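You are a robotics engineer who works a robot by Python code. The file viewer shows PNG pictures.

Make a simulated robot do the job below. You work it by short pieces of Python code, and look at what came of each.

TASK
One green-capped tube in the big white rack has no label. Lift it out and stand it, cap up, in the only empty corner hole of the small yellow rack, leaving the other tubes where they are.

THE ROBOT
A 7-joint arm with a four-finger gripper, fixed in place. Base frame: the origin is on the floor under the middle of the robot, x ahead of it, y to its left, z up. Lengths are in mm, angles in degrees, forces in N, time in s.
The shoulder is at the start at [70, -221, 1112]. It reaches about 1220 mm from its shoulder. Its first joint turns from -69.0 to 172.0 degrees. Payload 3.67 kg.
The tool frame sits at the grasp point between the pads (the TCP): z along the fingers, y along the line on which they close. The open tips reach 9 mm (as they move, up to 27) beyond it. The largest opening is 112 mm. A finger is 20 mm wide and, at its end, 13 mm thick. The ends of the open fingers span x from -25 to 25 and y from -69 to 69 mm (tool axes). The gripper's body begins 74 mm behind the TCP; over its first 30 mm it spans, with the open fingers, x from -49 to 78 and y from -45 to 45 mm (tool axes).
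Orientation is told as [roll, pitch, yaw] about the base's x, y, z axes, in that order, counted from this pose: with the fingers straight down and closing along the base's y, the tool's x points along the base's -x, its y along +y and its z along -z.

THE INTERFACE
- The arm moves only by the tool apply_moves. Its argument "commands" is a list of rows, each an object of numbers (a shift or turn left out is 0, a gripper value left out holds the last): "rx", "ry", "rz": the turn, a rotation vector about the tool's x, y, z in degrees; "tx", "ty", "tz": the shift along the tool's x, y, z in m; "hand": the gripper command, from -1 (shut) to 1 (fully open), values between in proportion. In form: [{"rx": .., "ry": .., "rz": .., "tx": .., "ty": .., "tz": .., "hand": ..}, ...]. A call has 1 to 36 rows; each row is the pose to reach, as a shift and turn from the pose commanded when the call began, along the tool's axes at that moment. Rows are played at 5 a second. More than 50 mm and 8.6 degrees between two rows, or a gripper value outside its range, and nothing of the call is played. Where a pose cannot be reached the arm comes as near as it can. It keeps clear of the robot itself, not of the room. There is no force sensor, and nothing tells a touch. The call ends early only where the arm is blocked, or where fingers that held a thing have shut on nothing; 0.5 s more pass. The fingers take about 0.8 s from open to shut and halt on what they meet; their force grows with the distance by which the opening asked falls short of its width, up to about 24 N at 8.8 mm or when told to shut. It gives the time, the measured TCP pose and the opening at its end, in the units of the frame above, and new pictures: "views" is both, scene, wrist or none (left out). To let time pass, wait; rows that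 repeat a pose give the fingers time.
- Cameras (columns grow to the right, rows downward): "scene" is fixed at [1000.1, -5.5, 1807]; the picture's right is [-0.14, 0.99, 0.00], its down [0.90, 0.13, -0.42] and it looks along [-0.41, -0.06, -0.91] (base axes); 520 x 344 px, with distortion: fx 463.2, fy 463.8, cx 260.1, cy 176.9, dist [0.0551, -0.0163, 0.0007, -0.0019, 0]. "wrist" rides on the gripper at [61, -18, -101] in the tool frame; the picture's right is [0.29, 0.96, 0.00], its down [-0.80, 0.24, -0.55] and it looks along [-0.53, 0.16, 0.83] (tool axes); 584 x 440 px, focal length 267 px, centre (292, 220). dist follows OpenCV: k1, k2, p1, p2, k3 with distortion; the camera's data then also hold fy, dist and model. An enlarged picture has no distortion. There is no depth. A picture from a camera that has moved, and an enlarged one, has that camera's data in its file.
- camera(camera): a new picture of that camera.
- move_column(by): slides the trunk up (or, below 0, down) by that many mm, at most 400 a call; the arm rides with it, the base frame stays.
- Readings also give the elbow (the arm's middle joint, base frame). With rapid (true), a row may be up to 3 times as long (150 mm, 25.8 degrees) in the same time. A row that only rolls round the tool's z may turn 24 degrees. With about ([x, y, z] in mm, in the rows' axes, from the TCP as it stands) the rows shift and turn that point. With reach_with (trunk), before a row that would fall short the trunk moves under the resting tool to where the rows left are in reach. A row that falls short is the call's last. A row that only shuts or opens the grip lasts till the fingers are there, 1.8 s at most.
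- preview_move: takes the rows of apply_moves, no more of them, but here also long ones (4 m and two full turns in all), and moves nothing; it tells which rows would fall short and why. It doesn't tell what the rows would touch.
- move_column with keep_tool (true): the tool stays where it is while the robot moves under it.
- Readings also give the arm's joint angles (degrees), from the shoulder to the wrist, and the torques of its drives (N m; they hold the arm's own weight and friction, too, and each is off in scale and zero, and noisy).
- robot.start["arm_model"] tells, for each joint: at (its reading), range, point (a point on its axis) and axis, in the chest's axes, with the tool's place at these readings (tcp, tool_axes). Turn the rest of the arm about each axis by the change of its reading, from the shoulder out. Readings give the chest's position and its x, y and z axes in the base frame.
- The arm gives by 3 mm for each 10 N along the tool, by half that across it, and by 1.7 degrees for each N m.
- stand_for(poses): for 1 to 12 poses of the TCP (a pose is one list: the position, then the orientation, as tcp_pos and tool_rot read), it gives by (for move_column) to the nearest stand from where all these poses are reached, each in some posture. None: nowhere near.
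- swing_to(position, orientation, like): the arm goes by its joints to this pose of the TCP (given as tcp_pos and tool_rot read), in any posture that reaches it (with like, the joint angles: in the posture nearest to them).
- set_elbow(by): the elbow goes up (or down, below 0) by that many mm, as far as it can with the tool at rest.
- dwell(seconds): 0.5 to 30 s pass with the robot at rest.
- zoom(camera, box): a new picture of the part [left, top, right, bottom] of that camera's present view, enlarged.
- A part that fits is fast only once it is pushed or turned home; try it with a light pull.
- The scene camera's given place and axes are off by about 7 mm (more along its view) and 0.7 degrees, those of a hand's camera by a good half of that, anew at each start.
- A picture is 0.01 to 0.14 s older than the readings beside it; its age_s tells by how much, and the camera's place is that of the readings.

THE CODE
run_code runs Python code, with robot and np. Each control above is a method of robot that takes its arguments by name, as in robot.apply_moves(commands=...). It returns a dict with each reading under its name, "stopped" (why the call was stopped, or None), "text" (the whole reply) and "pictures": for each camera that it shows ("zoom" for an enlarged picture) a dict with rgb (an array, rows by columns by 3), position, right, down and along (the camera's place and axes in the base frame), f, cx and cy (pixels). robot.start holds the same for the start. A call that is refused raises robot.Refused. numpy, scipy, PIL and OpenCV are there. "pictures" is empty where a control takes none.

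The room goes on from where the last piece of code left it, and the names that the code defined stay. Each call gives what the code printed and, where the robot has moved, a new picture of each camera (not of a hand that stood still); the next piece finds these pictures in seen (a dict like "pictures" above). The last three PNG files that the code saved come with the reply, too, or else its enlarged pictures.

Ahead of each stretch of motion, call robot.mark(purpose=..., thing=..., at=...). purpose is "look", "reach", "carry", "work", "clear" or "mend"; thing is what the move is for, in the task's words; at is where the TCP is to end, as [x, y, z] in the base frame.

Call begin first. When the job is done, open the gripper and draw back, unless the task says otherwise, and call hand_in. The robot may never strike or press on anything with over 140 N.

Request:
begin()

```text
The code runs in /workdir/runs/start0.
time: 0.0
tcp_pos: [489.0, 223.4, 1233.5]
tool_rot: [0.0, 0.0, 0.0]
width: 112.1
joint angles: [138.1, 7.3, 80.8, 99.7, 137.1, 82.0, -95.1]
joint torques: [32.95, 8.73, 15.1, -11.07, 0.23, 0.05, 0.18]
elbow: [418.9, -252.1, 1493.4]
trunk travel left (down, up): [-560.0, 280.0]
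chest position: [-0.3, -1.1, 1112.8]
chest axes: [[1.0, -0.0002, -0.0002], [0.0002, 1.0, 0.0001], [0.0002, -0.0001, 1.0]]
at 0 s; pictures: scene, wrist
```

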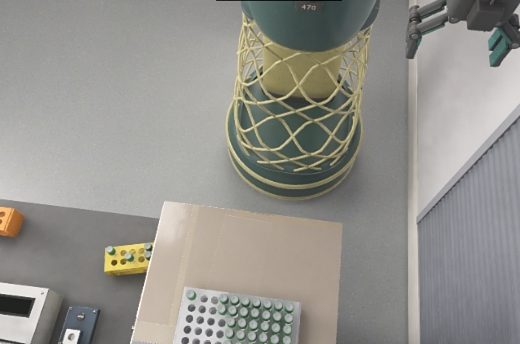

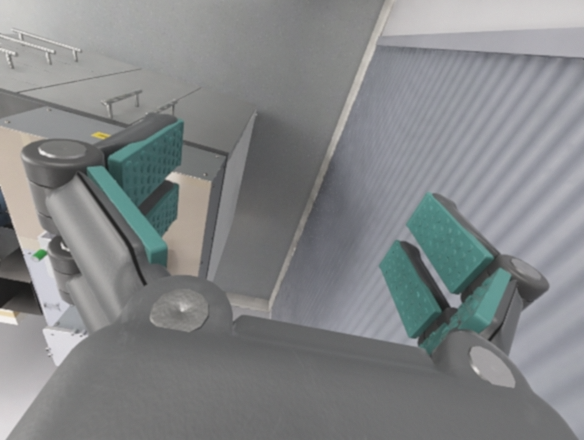

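```python
print(robot.start['text'])
print(robot.start['arm_model'])
for k,v in robot.start['pictures'].items():
    print(k,{a:b for a,b in v.items() if a!='rgb'})
from PIL import Image
def sv(p,n): Image.fromarray(p['rgb']).save(n)
z1=robot.zoom(camera='scene',box=[170,270,310,344]);print(z1['text'])
z2=robot.zoom(camera='scene',box=[90,225,175,285])
sv(z1['pictures']['zoom'],'a.png');sv(z2['pictures']['zoom'],'b.png')
z3=robot.zoom(camera='scene',box=[0,0,520,344]);sv(z3['pictures']['zoom'],'c.png')
print({a:b for a,b in z1['pictures']['zoom'].items() if a!='rgb'},z1['pictures']['zoom']['rgb'].shape)
```

```text
time: 0.0
tcp_pos: [489.0, 223.4, 1233.5]
tool_rot: [0.0, 0.0, 0.0]
width: 112.1
joint angles: [138.1, 7.3, 80.8, 99.7, 137.1, 82.0, -95.1]
joint torques: [32.95, 8.73, 15.1, -11.07, 0.23, 0.05, 0.18]
elbow: [418.9, -252.1, 1493.4]
trunk travel left (down, up): [-560.0, 280.0]
chest position: [-0.3, -1.1, 1112.8]
chest axes: [[1.0, -0.0002, -0.0002], [0.0002, 1.0, 0.0001], [0.0002, -0.0001, 1.0]]
{'at': [138.08, 7.29, 80.79, 99.73, 137.08, 82.04, -95.09], 'range': [[-66.0, 170.0], [-23.0, 147.0], [-147.0, 147.0], [2.0, 144.0], [-164.0, 164.0], [-115.0, 115.0], [-172.0, 172.0]], 'point': [[69.8, -136.0, 0.1], [69.8, -221.3, 0.1], [173.2, -241.1, 115.3], [421.8, -251.5, 383.5], [460.4, -98.5, 388.8], [489.1, 223.5, 343.6], [489.1, 223.5, 288.6]], 'axis': [[0.0, -1.0, 0.0001], [0.7442, -0.0001, -0.668], [0.6626, -0.1268, 0.7382], [-0.721, 0.1588, 0.6744], [0.0879, 0.9865, -0.1383], [-0.9961, 0.0887, 0.0001], [-0.0001, 0.0002, -1.0]], 'slides': [False, False, False, False, False, False, False], 'tcp': [489.1, 223.6, 122.1], 'tool_axes': [[-1.0, 0.0, 0.0001], [0.0, 1.0, 0.0002], [-0.0001, 0.0002, -1.0]]}
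scene {'position': array([1000.1,   -5.5, 1807. ]), 'right': array([-0.1385,  0.9904,  0.    ]), 'down': array([ 0.8995,  0.1258, -0.4185]), 'along': array([-0.4144, -0.0579, -0.9082]), 'f': 463.2, 'cx': 260.1, 'cy': 176.9, 'fy': 463.8, 'dist': array([ 0.0551, -0.0163,  0.0007, -0.0019,  0.    ]), 'model': 'radial', 'age_s': 0.126}
wrist {'position': array([ 427.9,  204.4, 1333.2]), 'right': array([-2.883e-01,  9.576e-01,  1.000e-04]), 'down': array([0.7967, 0.2397, 0.5547]), 'along': array([ 0.5311,  0.16  , -0.832 ]), 'f': 267.0, 'cx': 292.0, 'cy': 220.0, 'age_s': 0.027}
3.73 times; it has an f, cx and cy of its own
{'position': array([1000.1,   -5.5, 1807. ]), 'right': array([-0.1385,  0.9904,  0.    ]), 'down': array([ 0.8995,  0.1258, -0.4185]), 'along': array([-0.4144, -0.0579, -0.9082]), 'f': 1728.2, 'cx': 334.0, 'cy': -307.6, 'age_s': 0.126} (347, 520, 3)
at 0 s; pictures: a.png, b.png, c.png
```

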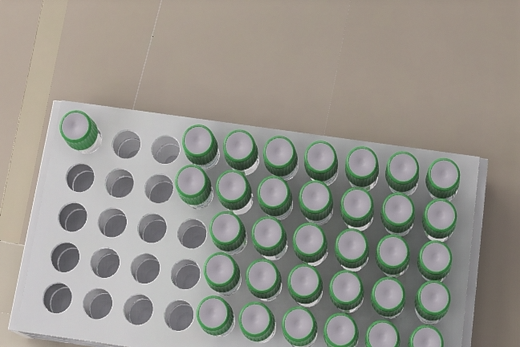

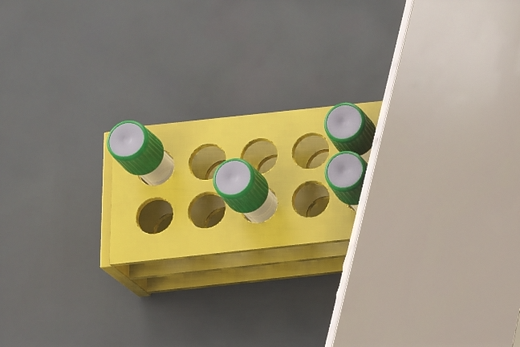

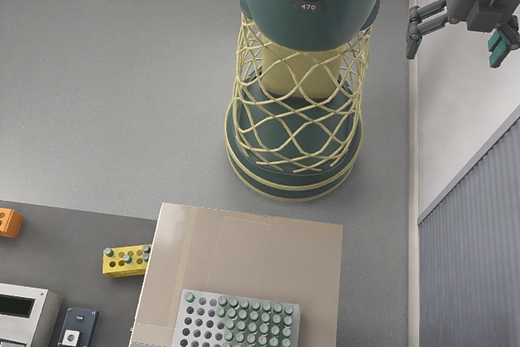

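```python
def zm(cam,box,n,scale=2):
    z=robot.zoom(camera=cam,box=box);p=z['pictures']['zoom']
    im=Image.fromarray(p['rgb']);im=im.resize((im.width*scale,im.height*scale),Image.LANCZOS);im.save(n);print(n,z['text'],p['f'],p['cx'],p['cy'],p['rgb'].shape)
    return p
pa=zm('scene',[175,280,245,326],'a.png')
pb=zm('scene',[235,290,310,344],'b.png')
pc=zm('wrist',[0,200,140,380],'c.png')
```

```text
a.png 7.47 times; it has an f, cx and cy of its own 3458.4 631.4 -761.3 (347, 520, 3)
b.png 6.52 times; it has an f, cx and cy of its own 3020.1 178.9 -733.6 (347, 520, 3)
c.png 2.44 times; it has an f, cx and cy of its own 652.8 713.8 48.9 (440, 584, 3)
at 0 s; pictures: a.png, b.png, c.png
```

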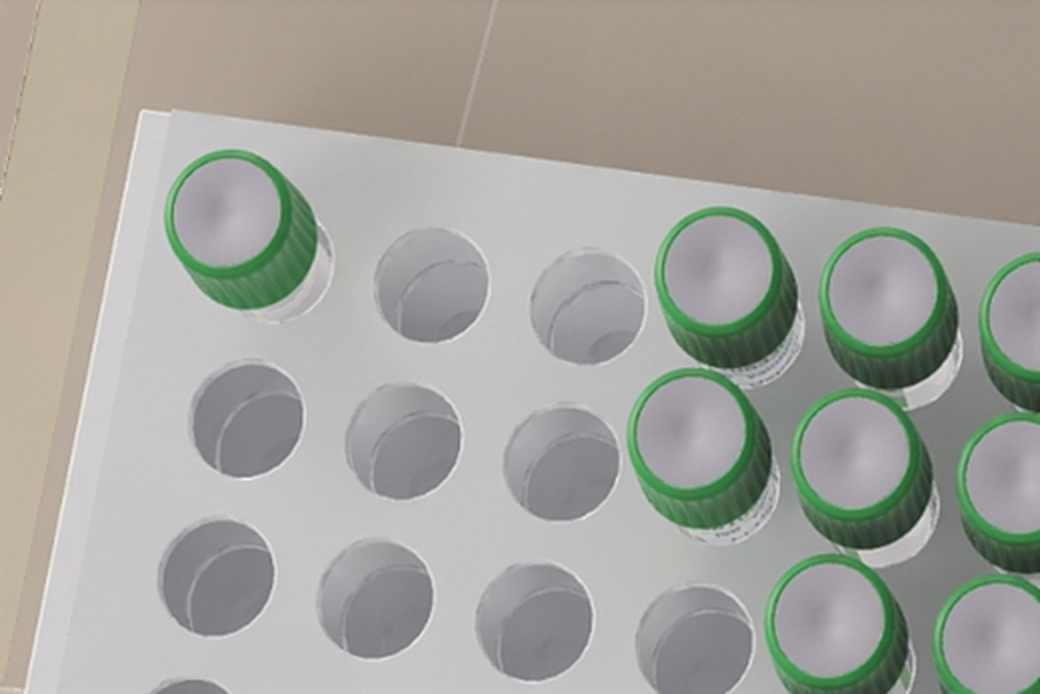

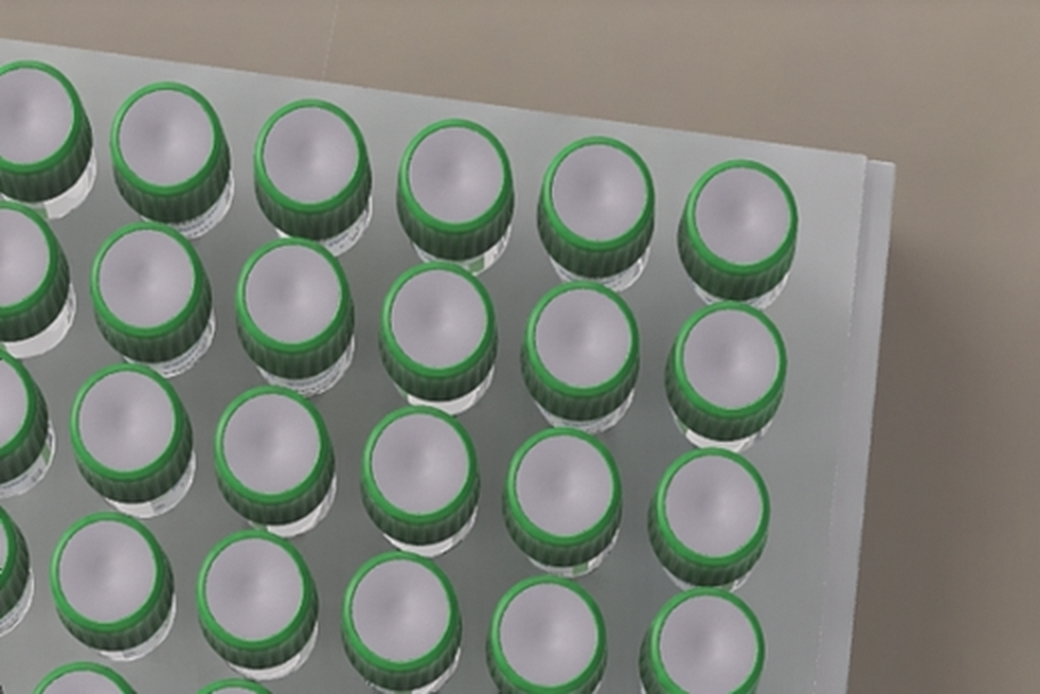

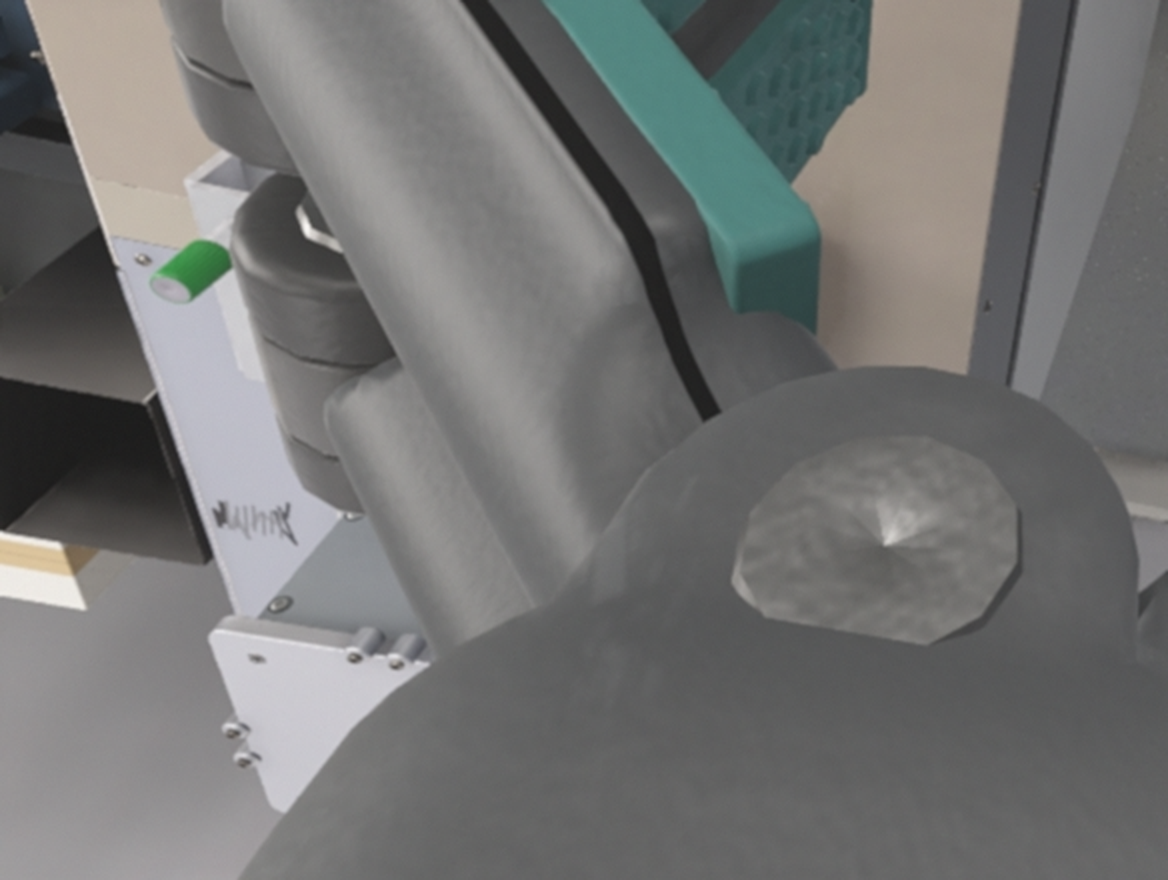

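```python
def ray(p,u,v):
    d=p['right']*(u-p['cx'])/p['f']+p['down']*(v-p['cy'])/p.get('fy',p['f'])+p['along']
    return np.array(p['position'],float),d/np.linalg.norm(d)
def tri(rs):
    A=np.zeros((3,3));b=np.zeros(3)
    for o,d in rs:
        M=np.eye(3)-np.outer(d,d);A+=M;b+=M@o
    X=np.linalg.solve(A,b)
    return X,[np.linalg.norm(np.cross(X-o,d)) for o,d in rs]
def atz(p,u,v,z):
    o,d=ray(p,u,v);return o+d*(z-o[2])/d[2]
def proj(p,X):
    r=np.array(X)-p['position'];z=r@p['along']
    return np.array([p['cx']+p['f']*(r@p['right'])/z,p['cy']+p.get('fy',p['f'])*(r@p['down'])/z])
print(tri([ray(pa,227/2,213/2),ray(pc,171/2,288/2)]))
print(tri([ray(pa,141/2,111/2),ray(pc,187/2,181/2)]))
pd=zm('wrist',[0,60,290,280],'a.png')
pe=zm('scene',[0,180,200,344],'b.png')
pf=zm('scene',[100,180,360,344],'c.png')
```

```text
(array([ 864.90198274, -144.54420314,  977.38840671]), [np.float64(4.467228001781083), np.float64(4.467228001781125)])
(array([ 848.48525962, -163.29343437,  940.52020879]), [np.float64(5.291587719553667), np.float64(5.291587719553549)])
a.png 2.00 times; it has an f, cx and cy of its own 534.1 584.0 320.0 (440, 584, 3)
b.png 2.13 times; it has an f, cx and cy of its own 988.1 560.9 -6.4 (347, 520, 3)
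c.png 2.01 times; it has an f, cx and cy of its own 931.7 319.3 3.8 (347, 520, 3)
at 0 s; pictures: a.png, b.png, c.png
```

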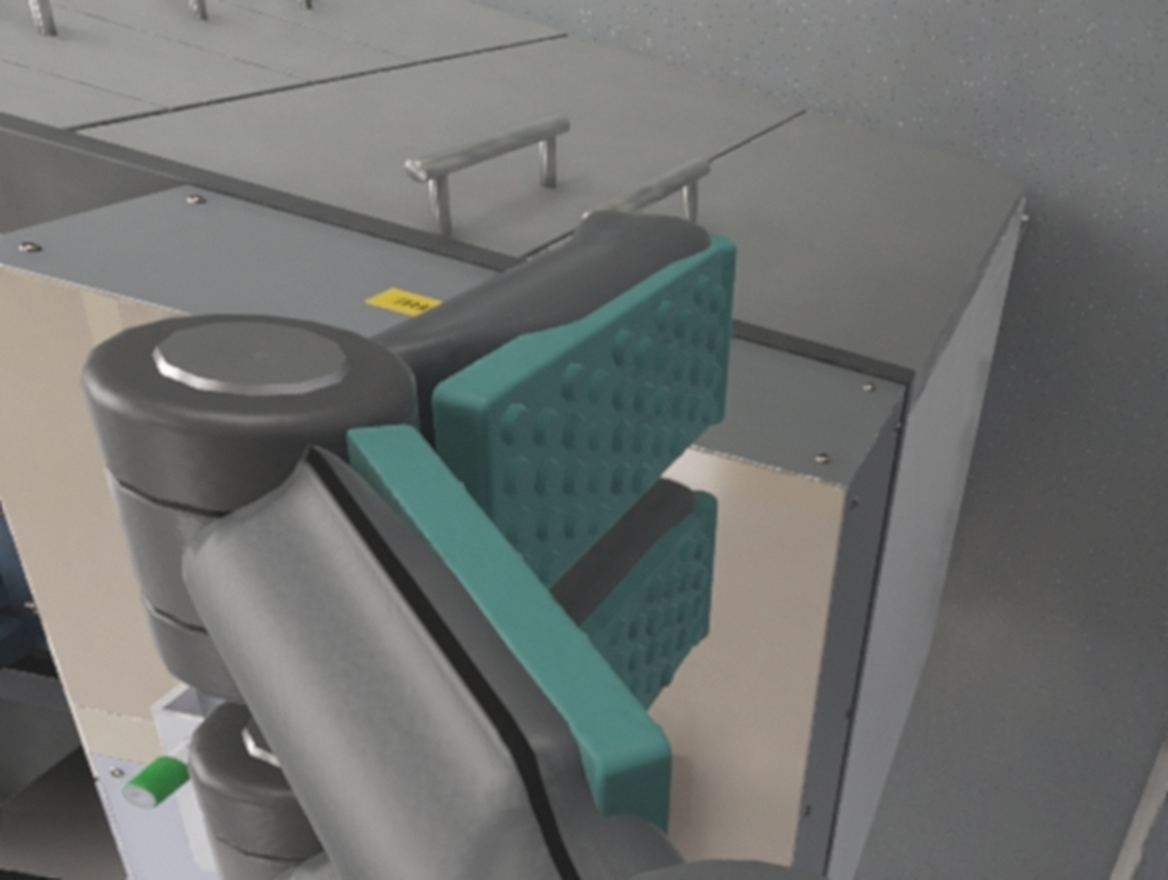

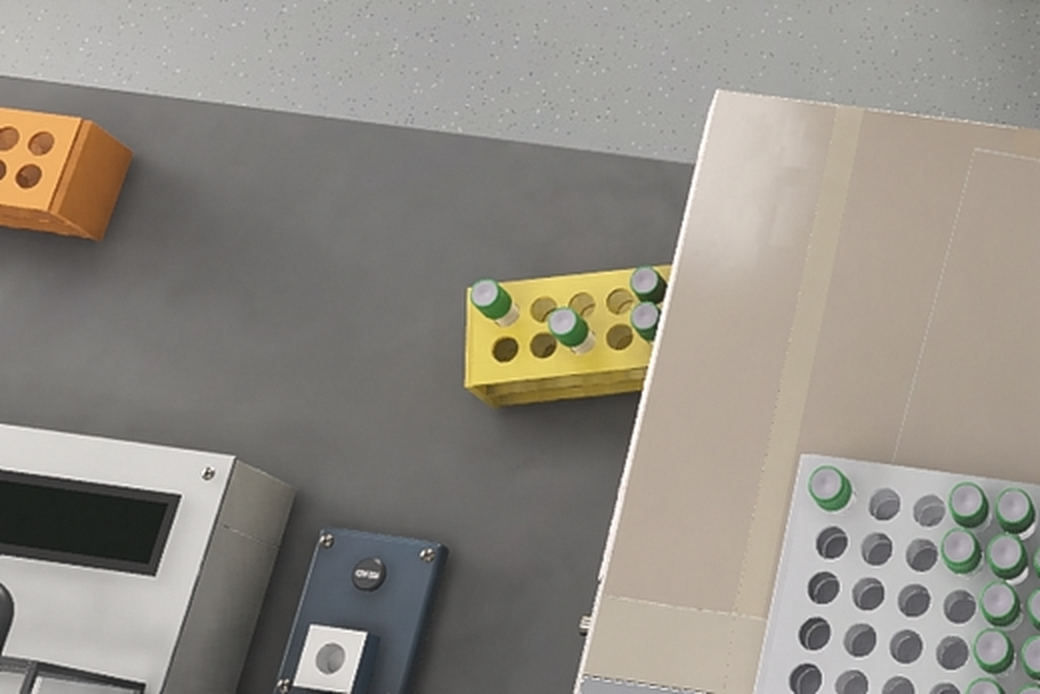

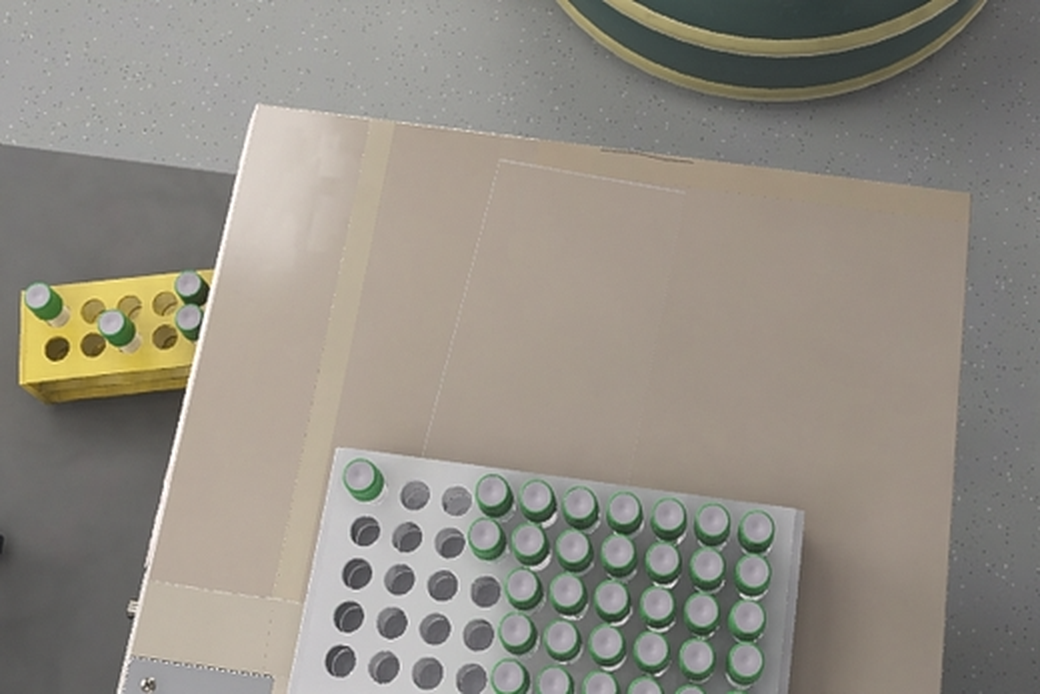

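```python
X,e=tri([ray(pf,970/2,194/2),ray(pd,845/2,487/2)]);print(X,e)
print('front-left',atz(pf,257/2,104/2,X[2]),atz(pf,125/2,690/2,X[2]))
o,d=ray(pd,905/2,385/2);print('bench',o+d*(X[0]-o[0])/d[0],o+d*(X[1]-o[1])/d[1])
pg=zm('scene',[98,235,158,280],'a.png')
ph=zm('scene',[178,282,208,304],'b.png')
for z in (700,750,780,800,820):
    print(z,atz(pe,505/2,349/2,z),atz(pe,487/2,296/2,z))
for u,v in [(432,285),(588,306),(247,419),(404,441),(217,576)]: print(atz(pa,u/2,v/2,940))
```

```text
[667.3383771  122.91955354 898.2370447 ] [np.float64(3.467709487074432), np.float64(3.4677094870744574)]
front-left [ 668.29653933 -253.94780476  898.2370447 ] [ 960.01707573 -249.33823651  898.2370447 ]
bench [667.3383771  127.0913299  772.55975325] [680.25909298 122.91955354 742.30615138]
a.png 7.74 times; it has an f, cx and cy of its own 3583.7 1273.2 -444.7 (347, 520, 3)
b.png 15.82 times; it has an f, cx and cy of its own 7326.6 1314.0 -1650.6 (347, 520, 3)
700 [ 767.98847529 -392.1632972   700.        ] [ 739.31765543 -410.71401458  700.        ]
750 [ 778.472284  -374.6988303  750.       ] [ 751.09644244 -392.41166523  750.        ]
780 [ 784.76256922 -364.22015016  780.        ] [ 758.16371465 -381.43025562  780.        ]
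800 [ 788.9560927 -357.2343634  800.       ] [ 762.87522946 -374.10931588  800.        ]
820 [ 793.14961618 -350.24857664  820.        ] [ 767.58674427 -366.78837614  820.        ]
[ 861.47990345 -128.17913416  940.        ]
[ 861.31856876 -108.69281307  940.        ]
[ 880.43718594 -147.54093269  940.        ]
[ 880.35361105 -128.0410379   940.        ]
[ 899.13856945 -147.44370019  940.        ]
at 0 s; pictures: a.png, b.png
```

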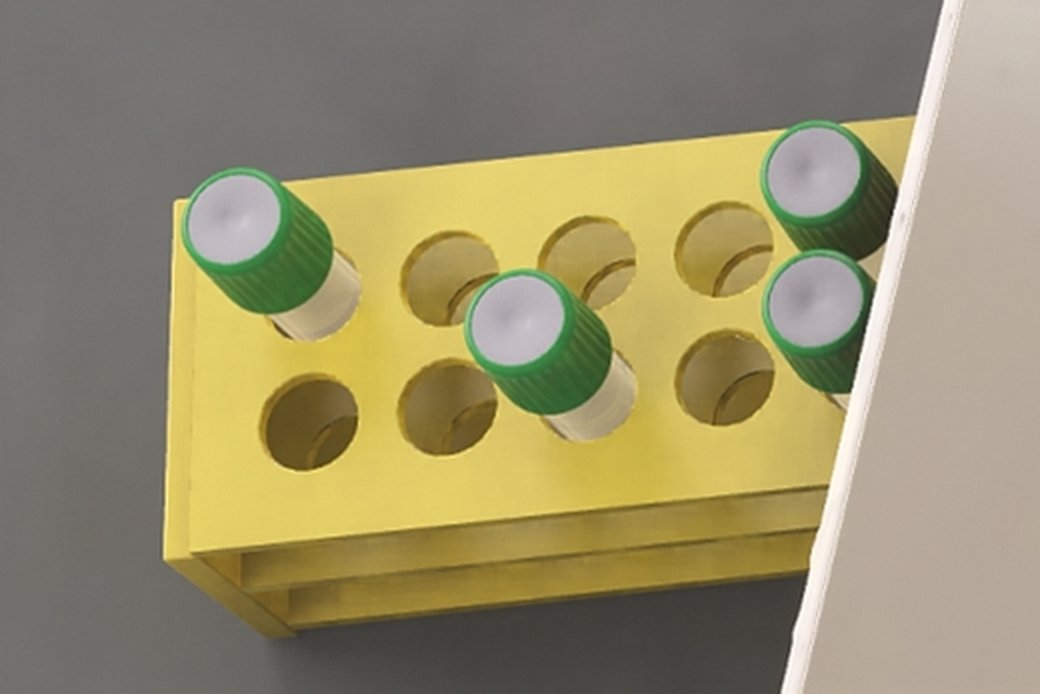

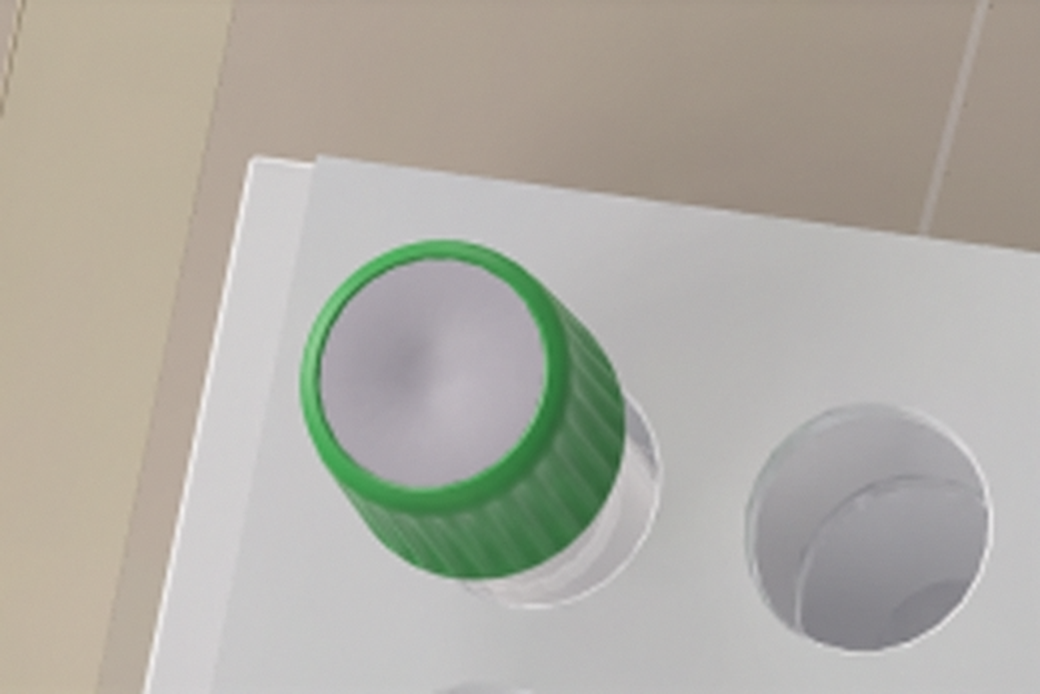

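```python
pi_=zm('wrist',[360,180,560,380],'a.png')
pj=zm('scene',[395,0,520,80],'b.png')
pk=zm('wrist',[80,100,240,280],'c.png')
```

```text
a.png 2.20 times; it has an f, cx and cy of its own 587.5 -58.4 88.0 (440, 584, 3)
b.png 4.24 times; it has an f, cx and cy of its own 1963.8 -567.3 743.2 (347, 520, 3)
c.png 2.44 times; it has an f, cx and cy of its own 652.8 614.7 293.3 (440, 584, 3)
at 0 s; pictures: a.png, b.png, c.png
```

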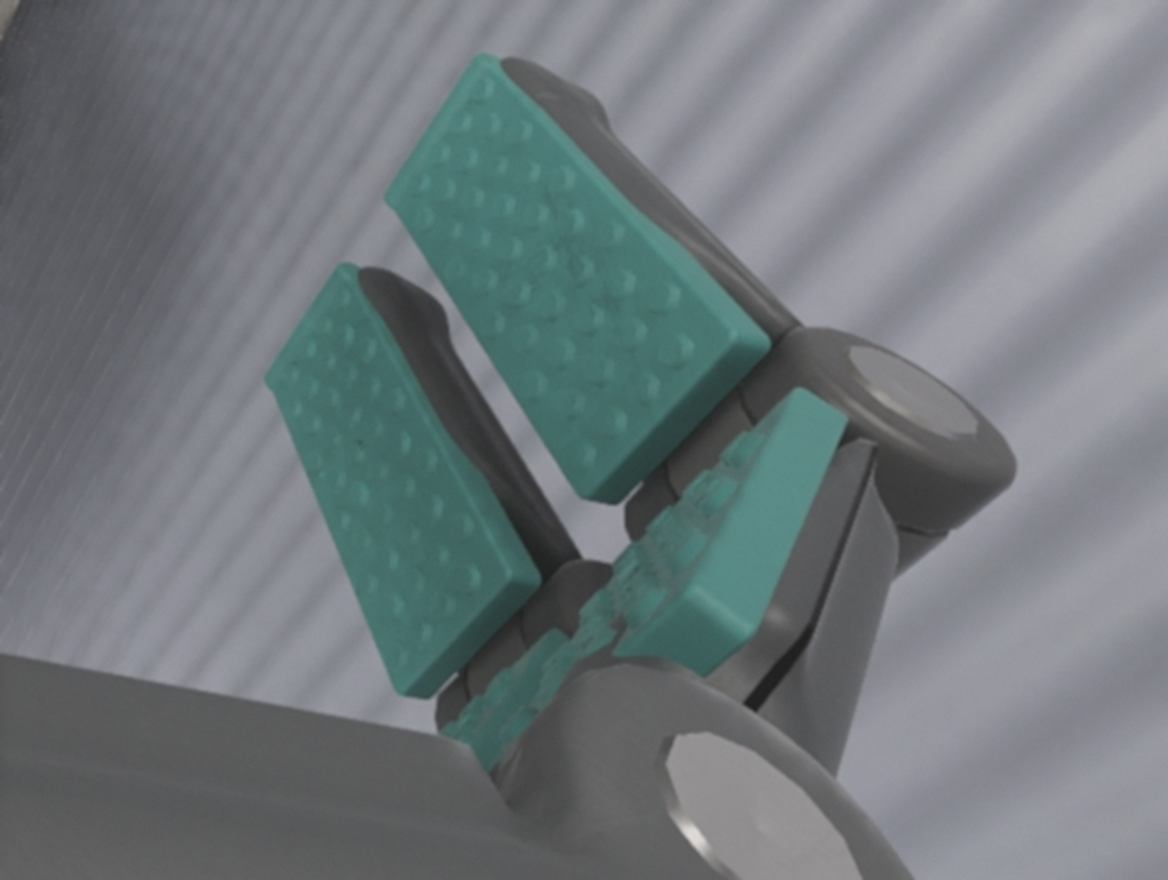

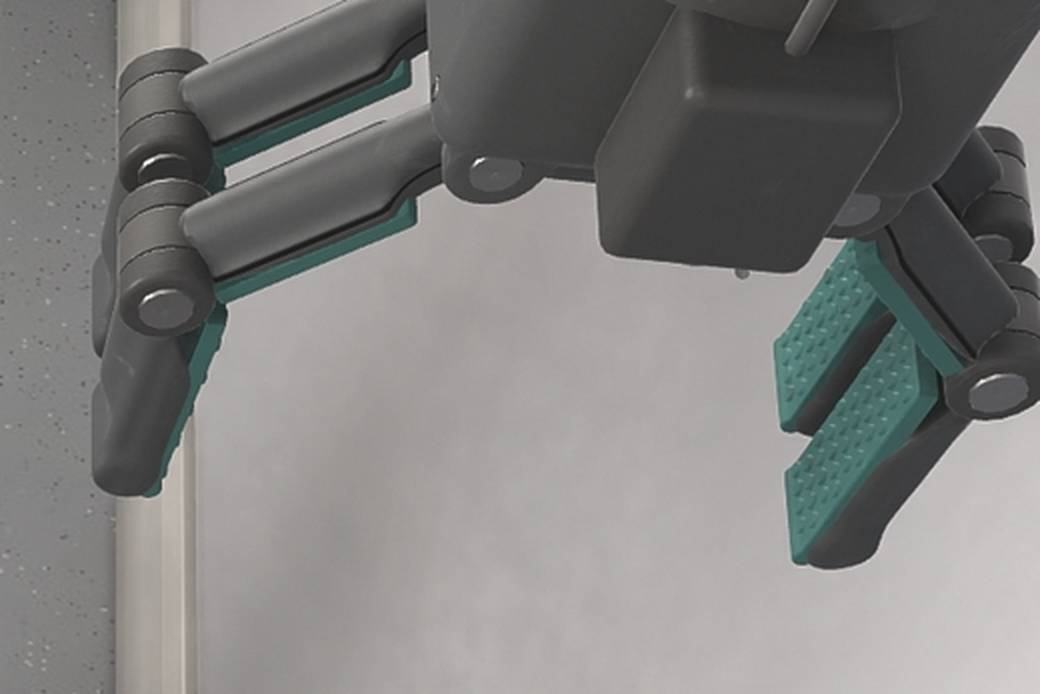

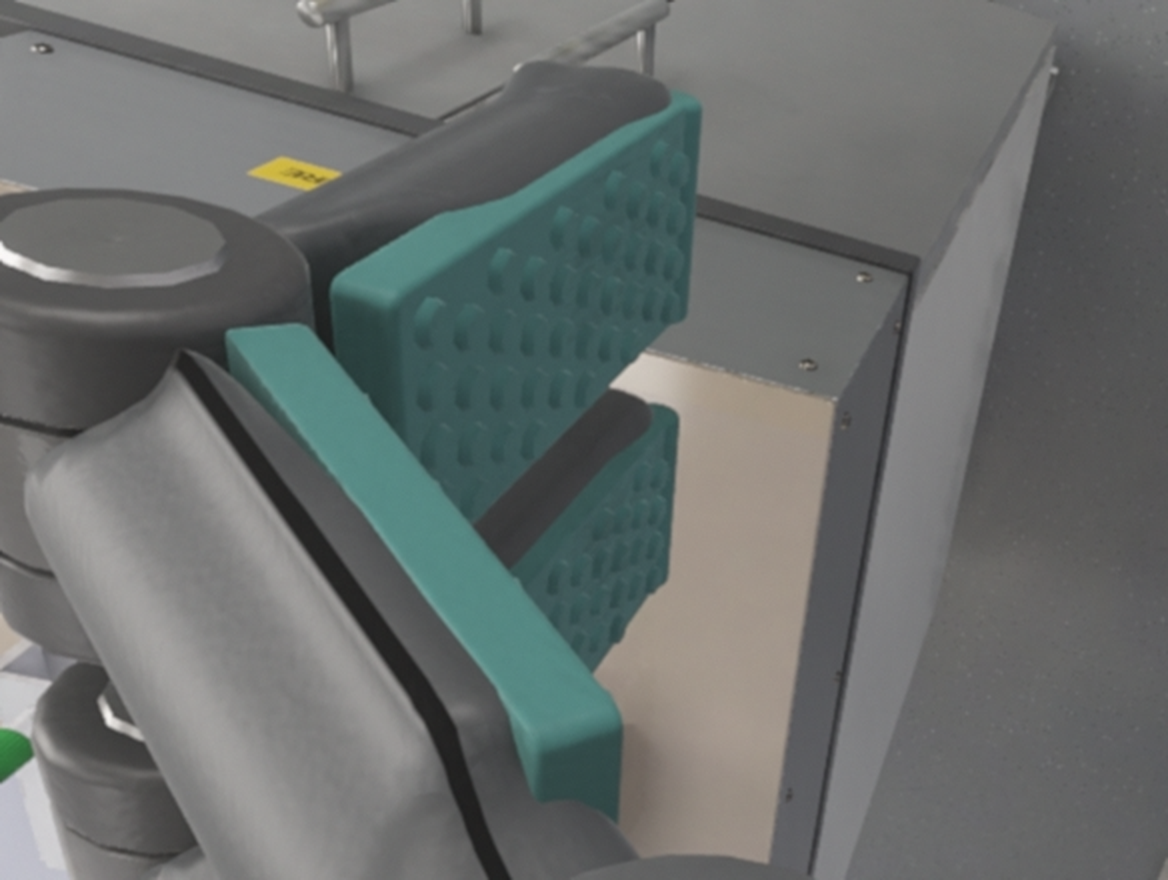

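```python
from scipy.spatial.transform import Rotation as Rot
R0=np.diag([-1.,1,-1])
def Rof(rpy): return Rot.from_euler('xyz',rpy,degrees=True).as_matrix()@R0
T0=np.array(robot.start['tcp_pos'])
def tool_aty(p,u,v,y,T=T0,R=R0):
    o,d=ray(p,u,v);o=R.T@(o-T);d=R.T@d
    return o+d*(y-o[1])/d[1]
print(R0.T@(pi_['position']-T0))
for uv in [(482,55),(386,198),(342,264),(265,378),(745,345),(585,497),(520,580),(400,692)]:
    print(uv,tool_aty(pi_,uv[0]/2,uv[1]/2,56).round(1))
for uv in [(700,100),(687,318),(678,412),(668,580),(400,300)]:
    print(uv,tool_aty(pk,uv[0]/2,uv[1]/2,-56).round(1))
for uv in [(309,421),(447,408),(724,377),(450,278),(587,263),(724,248)]: print(atz(pg,uv[0]/2,uv[1]/2,785).round(1))
for uv in [(234,219),(518,323),(815,173),(816,302)]: print(atz(pg,uv[0]/2,uv[1]/2,824).round(1))
print(robot.stand_for(poses=[[865,-145,1060,0,0,0],[865,-145,985,0,0,0],[800,-358,830,0,0,14],[800,-358,1060,0,0,14]])['text'])
```

```text
[ 61.1 -19.  -99.7]
(482, 55) [24.7 56.   7.3]
(386, 198) [ 5.9 56.   7.6]
(342, 264) [-3.9 56.   7.7]
(265, 378) [-23.   56.    8.1]
(745, 345) [ 24.8  56.  -36.8]
(585, 497) [  6.9  56.  -35.7]
(520, 580) [ -2.8  56.  -36.5]
(400, 692) [-21.3  56.  -35.4]
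(700, 100) [ 20.2 -56.   21.3]
(687, 318) [ -1.6 -56.   22.2]
(678, 412) [-12.  -56.   21.6]
(668, 580) [-34.1 -56.   22.4]
(400, 300) [ 21.3 -56.  -29.2]
[ 785.6 -362.6  785. ]
[ 780.9 -343.3  785. ]
[ 770.9 -304.7  785. ]
[ 762.1 -347.9  785. ]
[ 757.1 -328.6  785. ]
[ 752.2 -309.3  785. ]
[ 767.1 -367.2  824. ]
[ 776.1 -323.7  824. ]
[ 749.2 -287.7  824. ]
[ 767.4 -283.1  824. ]
by: 0.0
at 0 s; pictures: scene, wrist
```

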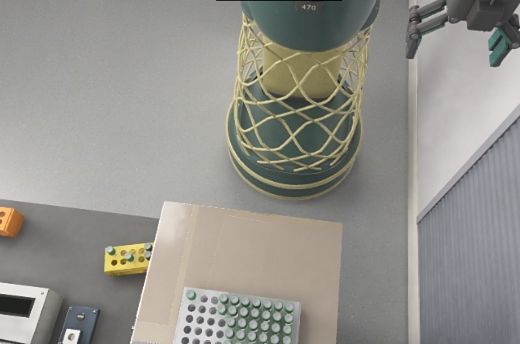

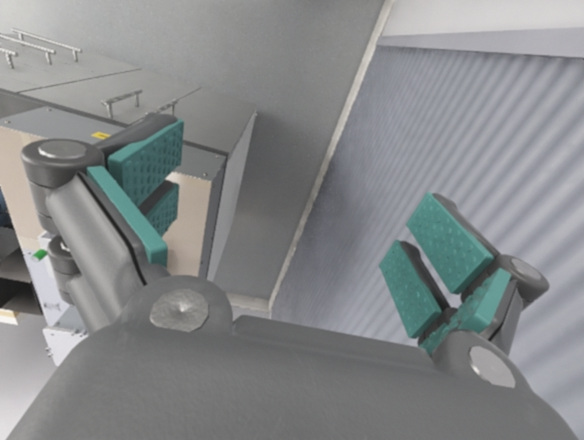

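```python
cmd={'p':T0.copy(),'R':R0.copy(),'h':1.0}
def hand_of(w): return 2*w/112.-1
def rows_for(poses):
    rows=[]
    for p,R,h in poses:
        t=cmd['R'].T@(np.array(p)-cmd['p'])/1000;r=Rot.from_matrix(cmd['R'].T@R).as_rotvec(degrees=True)
        rows.append(dict(tx=float(t[0]),ty=float(t[1]),tz=float(t[2]),rx=float(r[0]),ry=float(r[1]),rz=float(r[2]),hand=float(h)))
    return rows
def path(ctrl,R1=None,h1=None,n=10):
    from scipy.special import comb
    P=np.array([cmd['p']]+[np.array(c,float) for c in ctrl]);k=len(P)-1
    u=np.linspace(0,1,400);C=sum(np.outer(comb(k,i)*u**i*(1-u)**(k-i),P[i]) for i in range(k+1))
    L=np.r_[0,np.cumsum(np.linalg.norm(np.diff(C,axis=0),axis=1))]
    R1=cmd['R'] if R1 is None else R1;h1=cmd['h'] if h1 is None else h1
    rv=Rot.from_matrix(cmd['R'].T@R1).as_rotvec();out=[]
    for i in range(1,n+1):
        s=0.5-0.5*np.cos(np.pi*i/n)
        out.append((np.array([np.interp(s*L[-1],L,C[:,j]) for j in range(3)]),cmd['R']@Rot.from_rotvec(rv*s).as_matrix(),cmd['h']+(h1-cmd['h'])*s))
    return out
def play(poses):
    r=robot.apply_moves(commands=rows_for(poses));print(r['text'],r['stopped'])
    cmd['p'],cmd['R'],cmd['h']=np.array(poses[-1][0],float),poses[-1][1],poses[-1][2]
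    print('cmd',cmd['p'].round(2))
    return r
RG=Rof([0,0,14])
P1=path([[760,-40,1215],[850,-120,1120]],RG,hand_of(62),n=18)
print(max(np.linalg.norm(a[0]-b[0]) for a,b in zip(P1,P1[1:])))
print(robot.preview_move(commands=rows_for(P1+[([880,-141,1040],RG,0),([880,-141,985],RG,0),([880,-141,1070],RG,0),([800,-358,1040],RG,0),([800,-358,900],RG,0),([800,-358,830],RG,0)]))['text'])
print(atz(pc,130,308,898))
```

```text
44.921638200581725
every row is in reach
[1213.87383729 -223.20365508  898.        ]
at 0 s; pictures: scene, wrist
```

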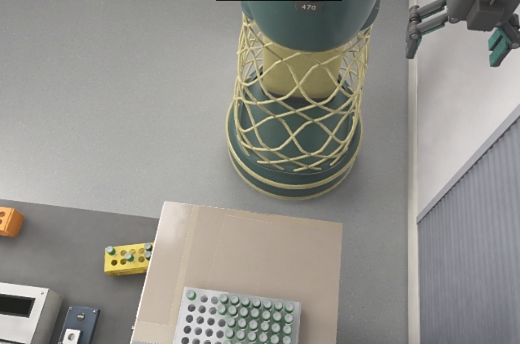

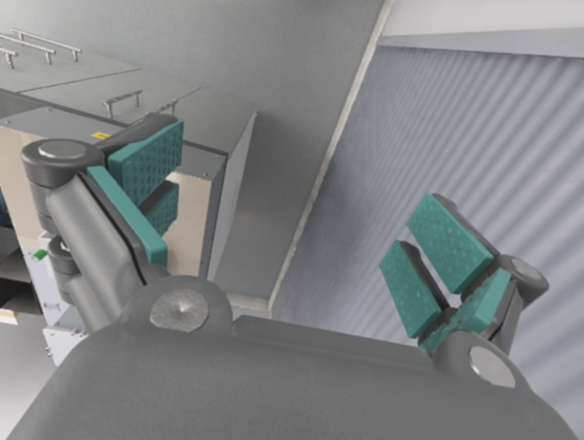

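```python
robot.mark(purpose='reach',thing='unlabelled green-capped tube',at=[880,-141,987])
r1=play(P1)
w1=robot.camera(camera='wrist')['pictures']['wrist']
c=proj(w1,[865,-145,965]);print(c)
q1=zm('wrist',[int(c[0]-50),int(c[1]-45),int(c[0]+110),int(c[1]+75)],'a.png')
q1b=zm('wrist',[int(c[0]-40),int(c[1]-30),int(c[0]+40),int(c[1]+30)],'b.png')
```

```text
time: 4.8
tcp_pos: [848.9, -120.5, 1120.0]
tool_rot: [0.1, 0.0, 14.0]
width: 62.1
joint angles: [118.8, 28.6, 69.5, 78.9, 115.7, 89.6, -148.5]
joint torques: [50.81, -4.38, 20.33, -6.41, 0.35, -0.12, 0.19]
elbow: [491.0, -441.5, 1330.7]
joints allow a turn about the tool's z of: [340.0, -20.0]
trunk travel left (down, up): [-560.0, 280.0]
chest position: [-0.3, -1.4, 1112.9]
chest axes: [[1.0, 0.0, -0.0002], [0.0, 1.0, 0.0003], [0.0002, -0.0003, 1.0]] None
cmd [ 850. -120. 1120.]
[260.15555048 125.10312015]
a.png 3.65 times; it has an f, cx and cy of its own 974.7 299.3 512.0 (440, 584, 3)
b.png 7.30 times; it has an f, cx and cy of its own 1949.4 525.6 913.5 (440, 584, 3)
at 5 s; pictures: scene, wrist, a.png, b.png
```

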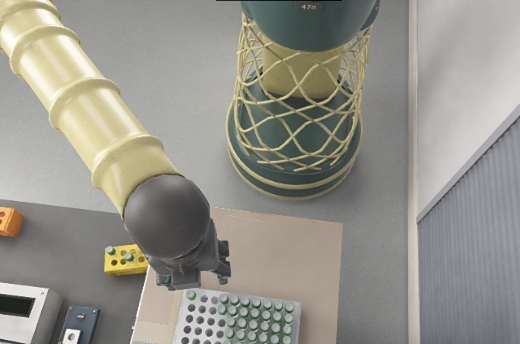

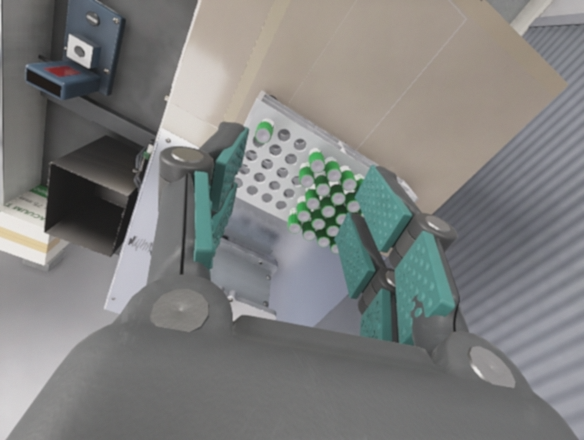

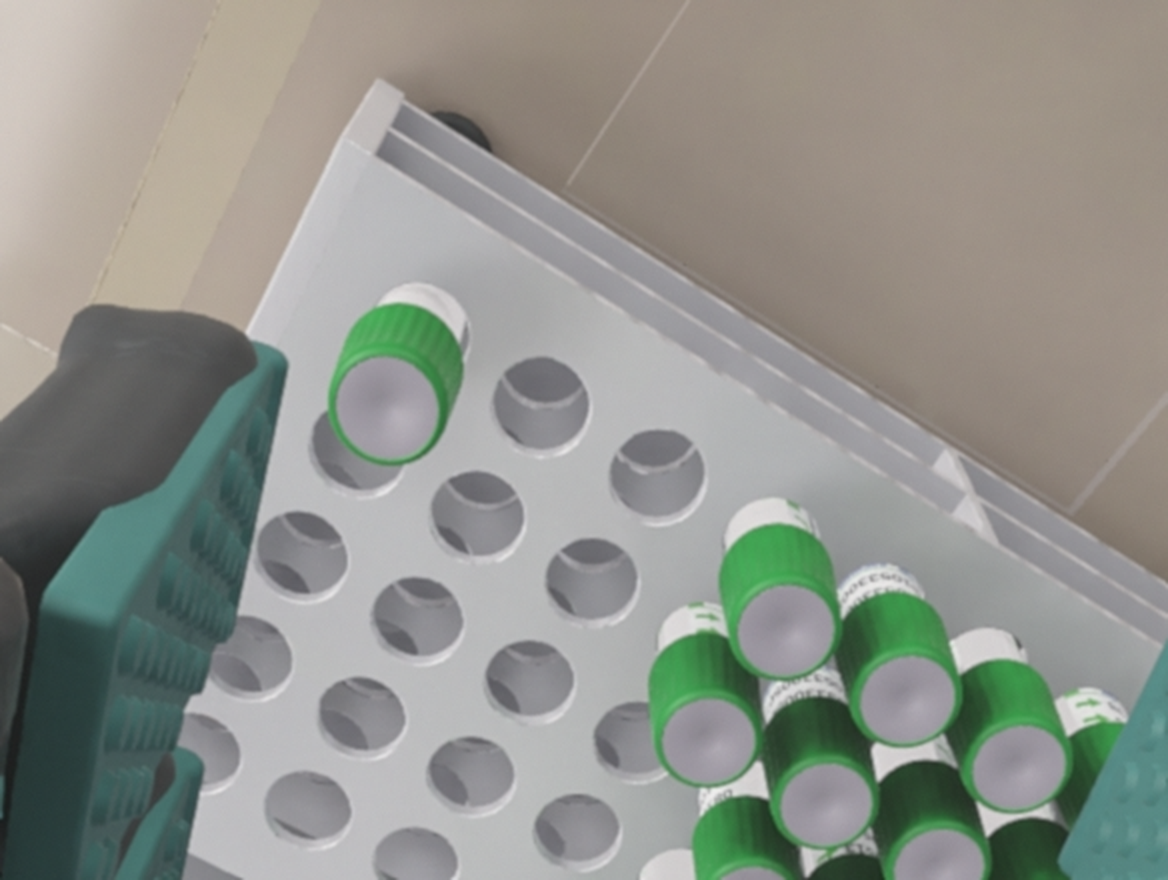

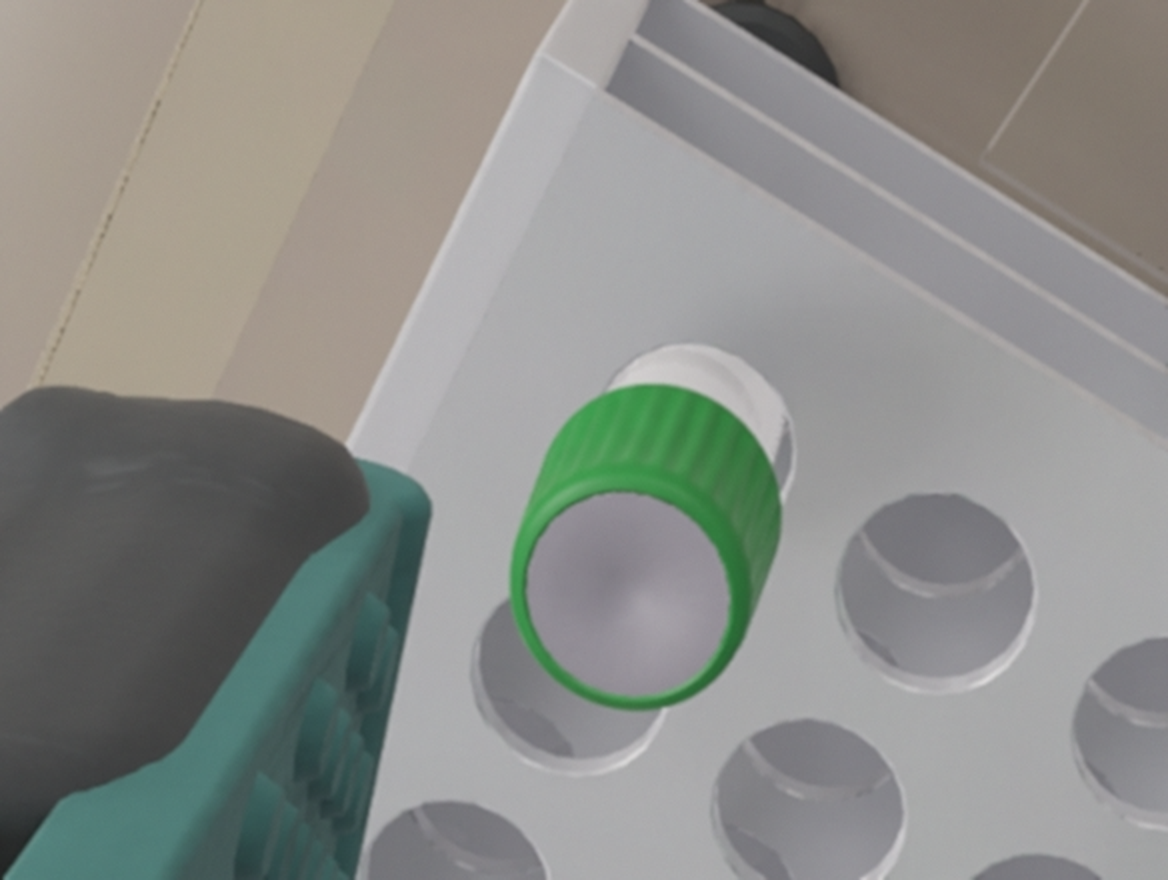

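```python
q1L=zm('wrist',[180,110,300,200],'a.png')
q1R=zm('wrist',[310,155,430,245],'b.png')
q1C=zm('wrist',[270,135,420,255],'c.png')
print(tri([ray(pa,227/2,213/2),ray(q1b,628/2,594/2)]),tri([ray(pc,171/2,288/2),ray(q1b,628/2,594/2)]))
```

```text
a.png 4.87 times; it has an f, cx and cy of its own 1299.6 545.1 536.3 (440, 584, 3)
b.png 4.87 times; it has an f, cx and cy of its own 1299.6 -87.6 317.3 (440, 584, 3)
c.png 3.67 times; it has an f, cx and cy of its own 979.1 97.7 311.7 (440, 584, 3)
(array([ 864.3441438 , -142.6875974 ,  995.61623856]), [np.float64(2.942385564202621), np.float64(2.9423855642026657)]) (array([ 867.64519728, -139.78520049,  976.89013275]), [np.float64(1.1872550020991668), np.float64(1.1872550020995039)])
at 5 s; pictures: a.png, b.png, c.png
```

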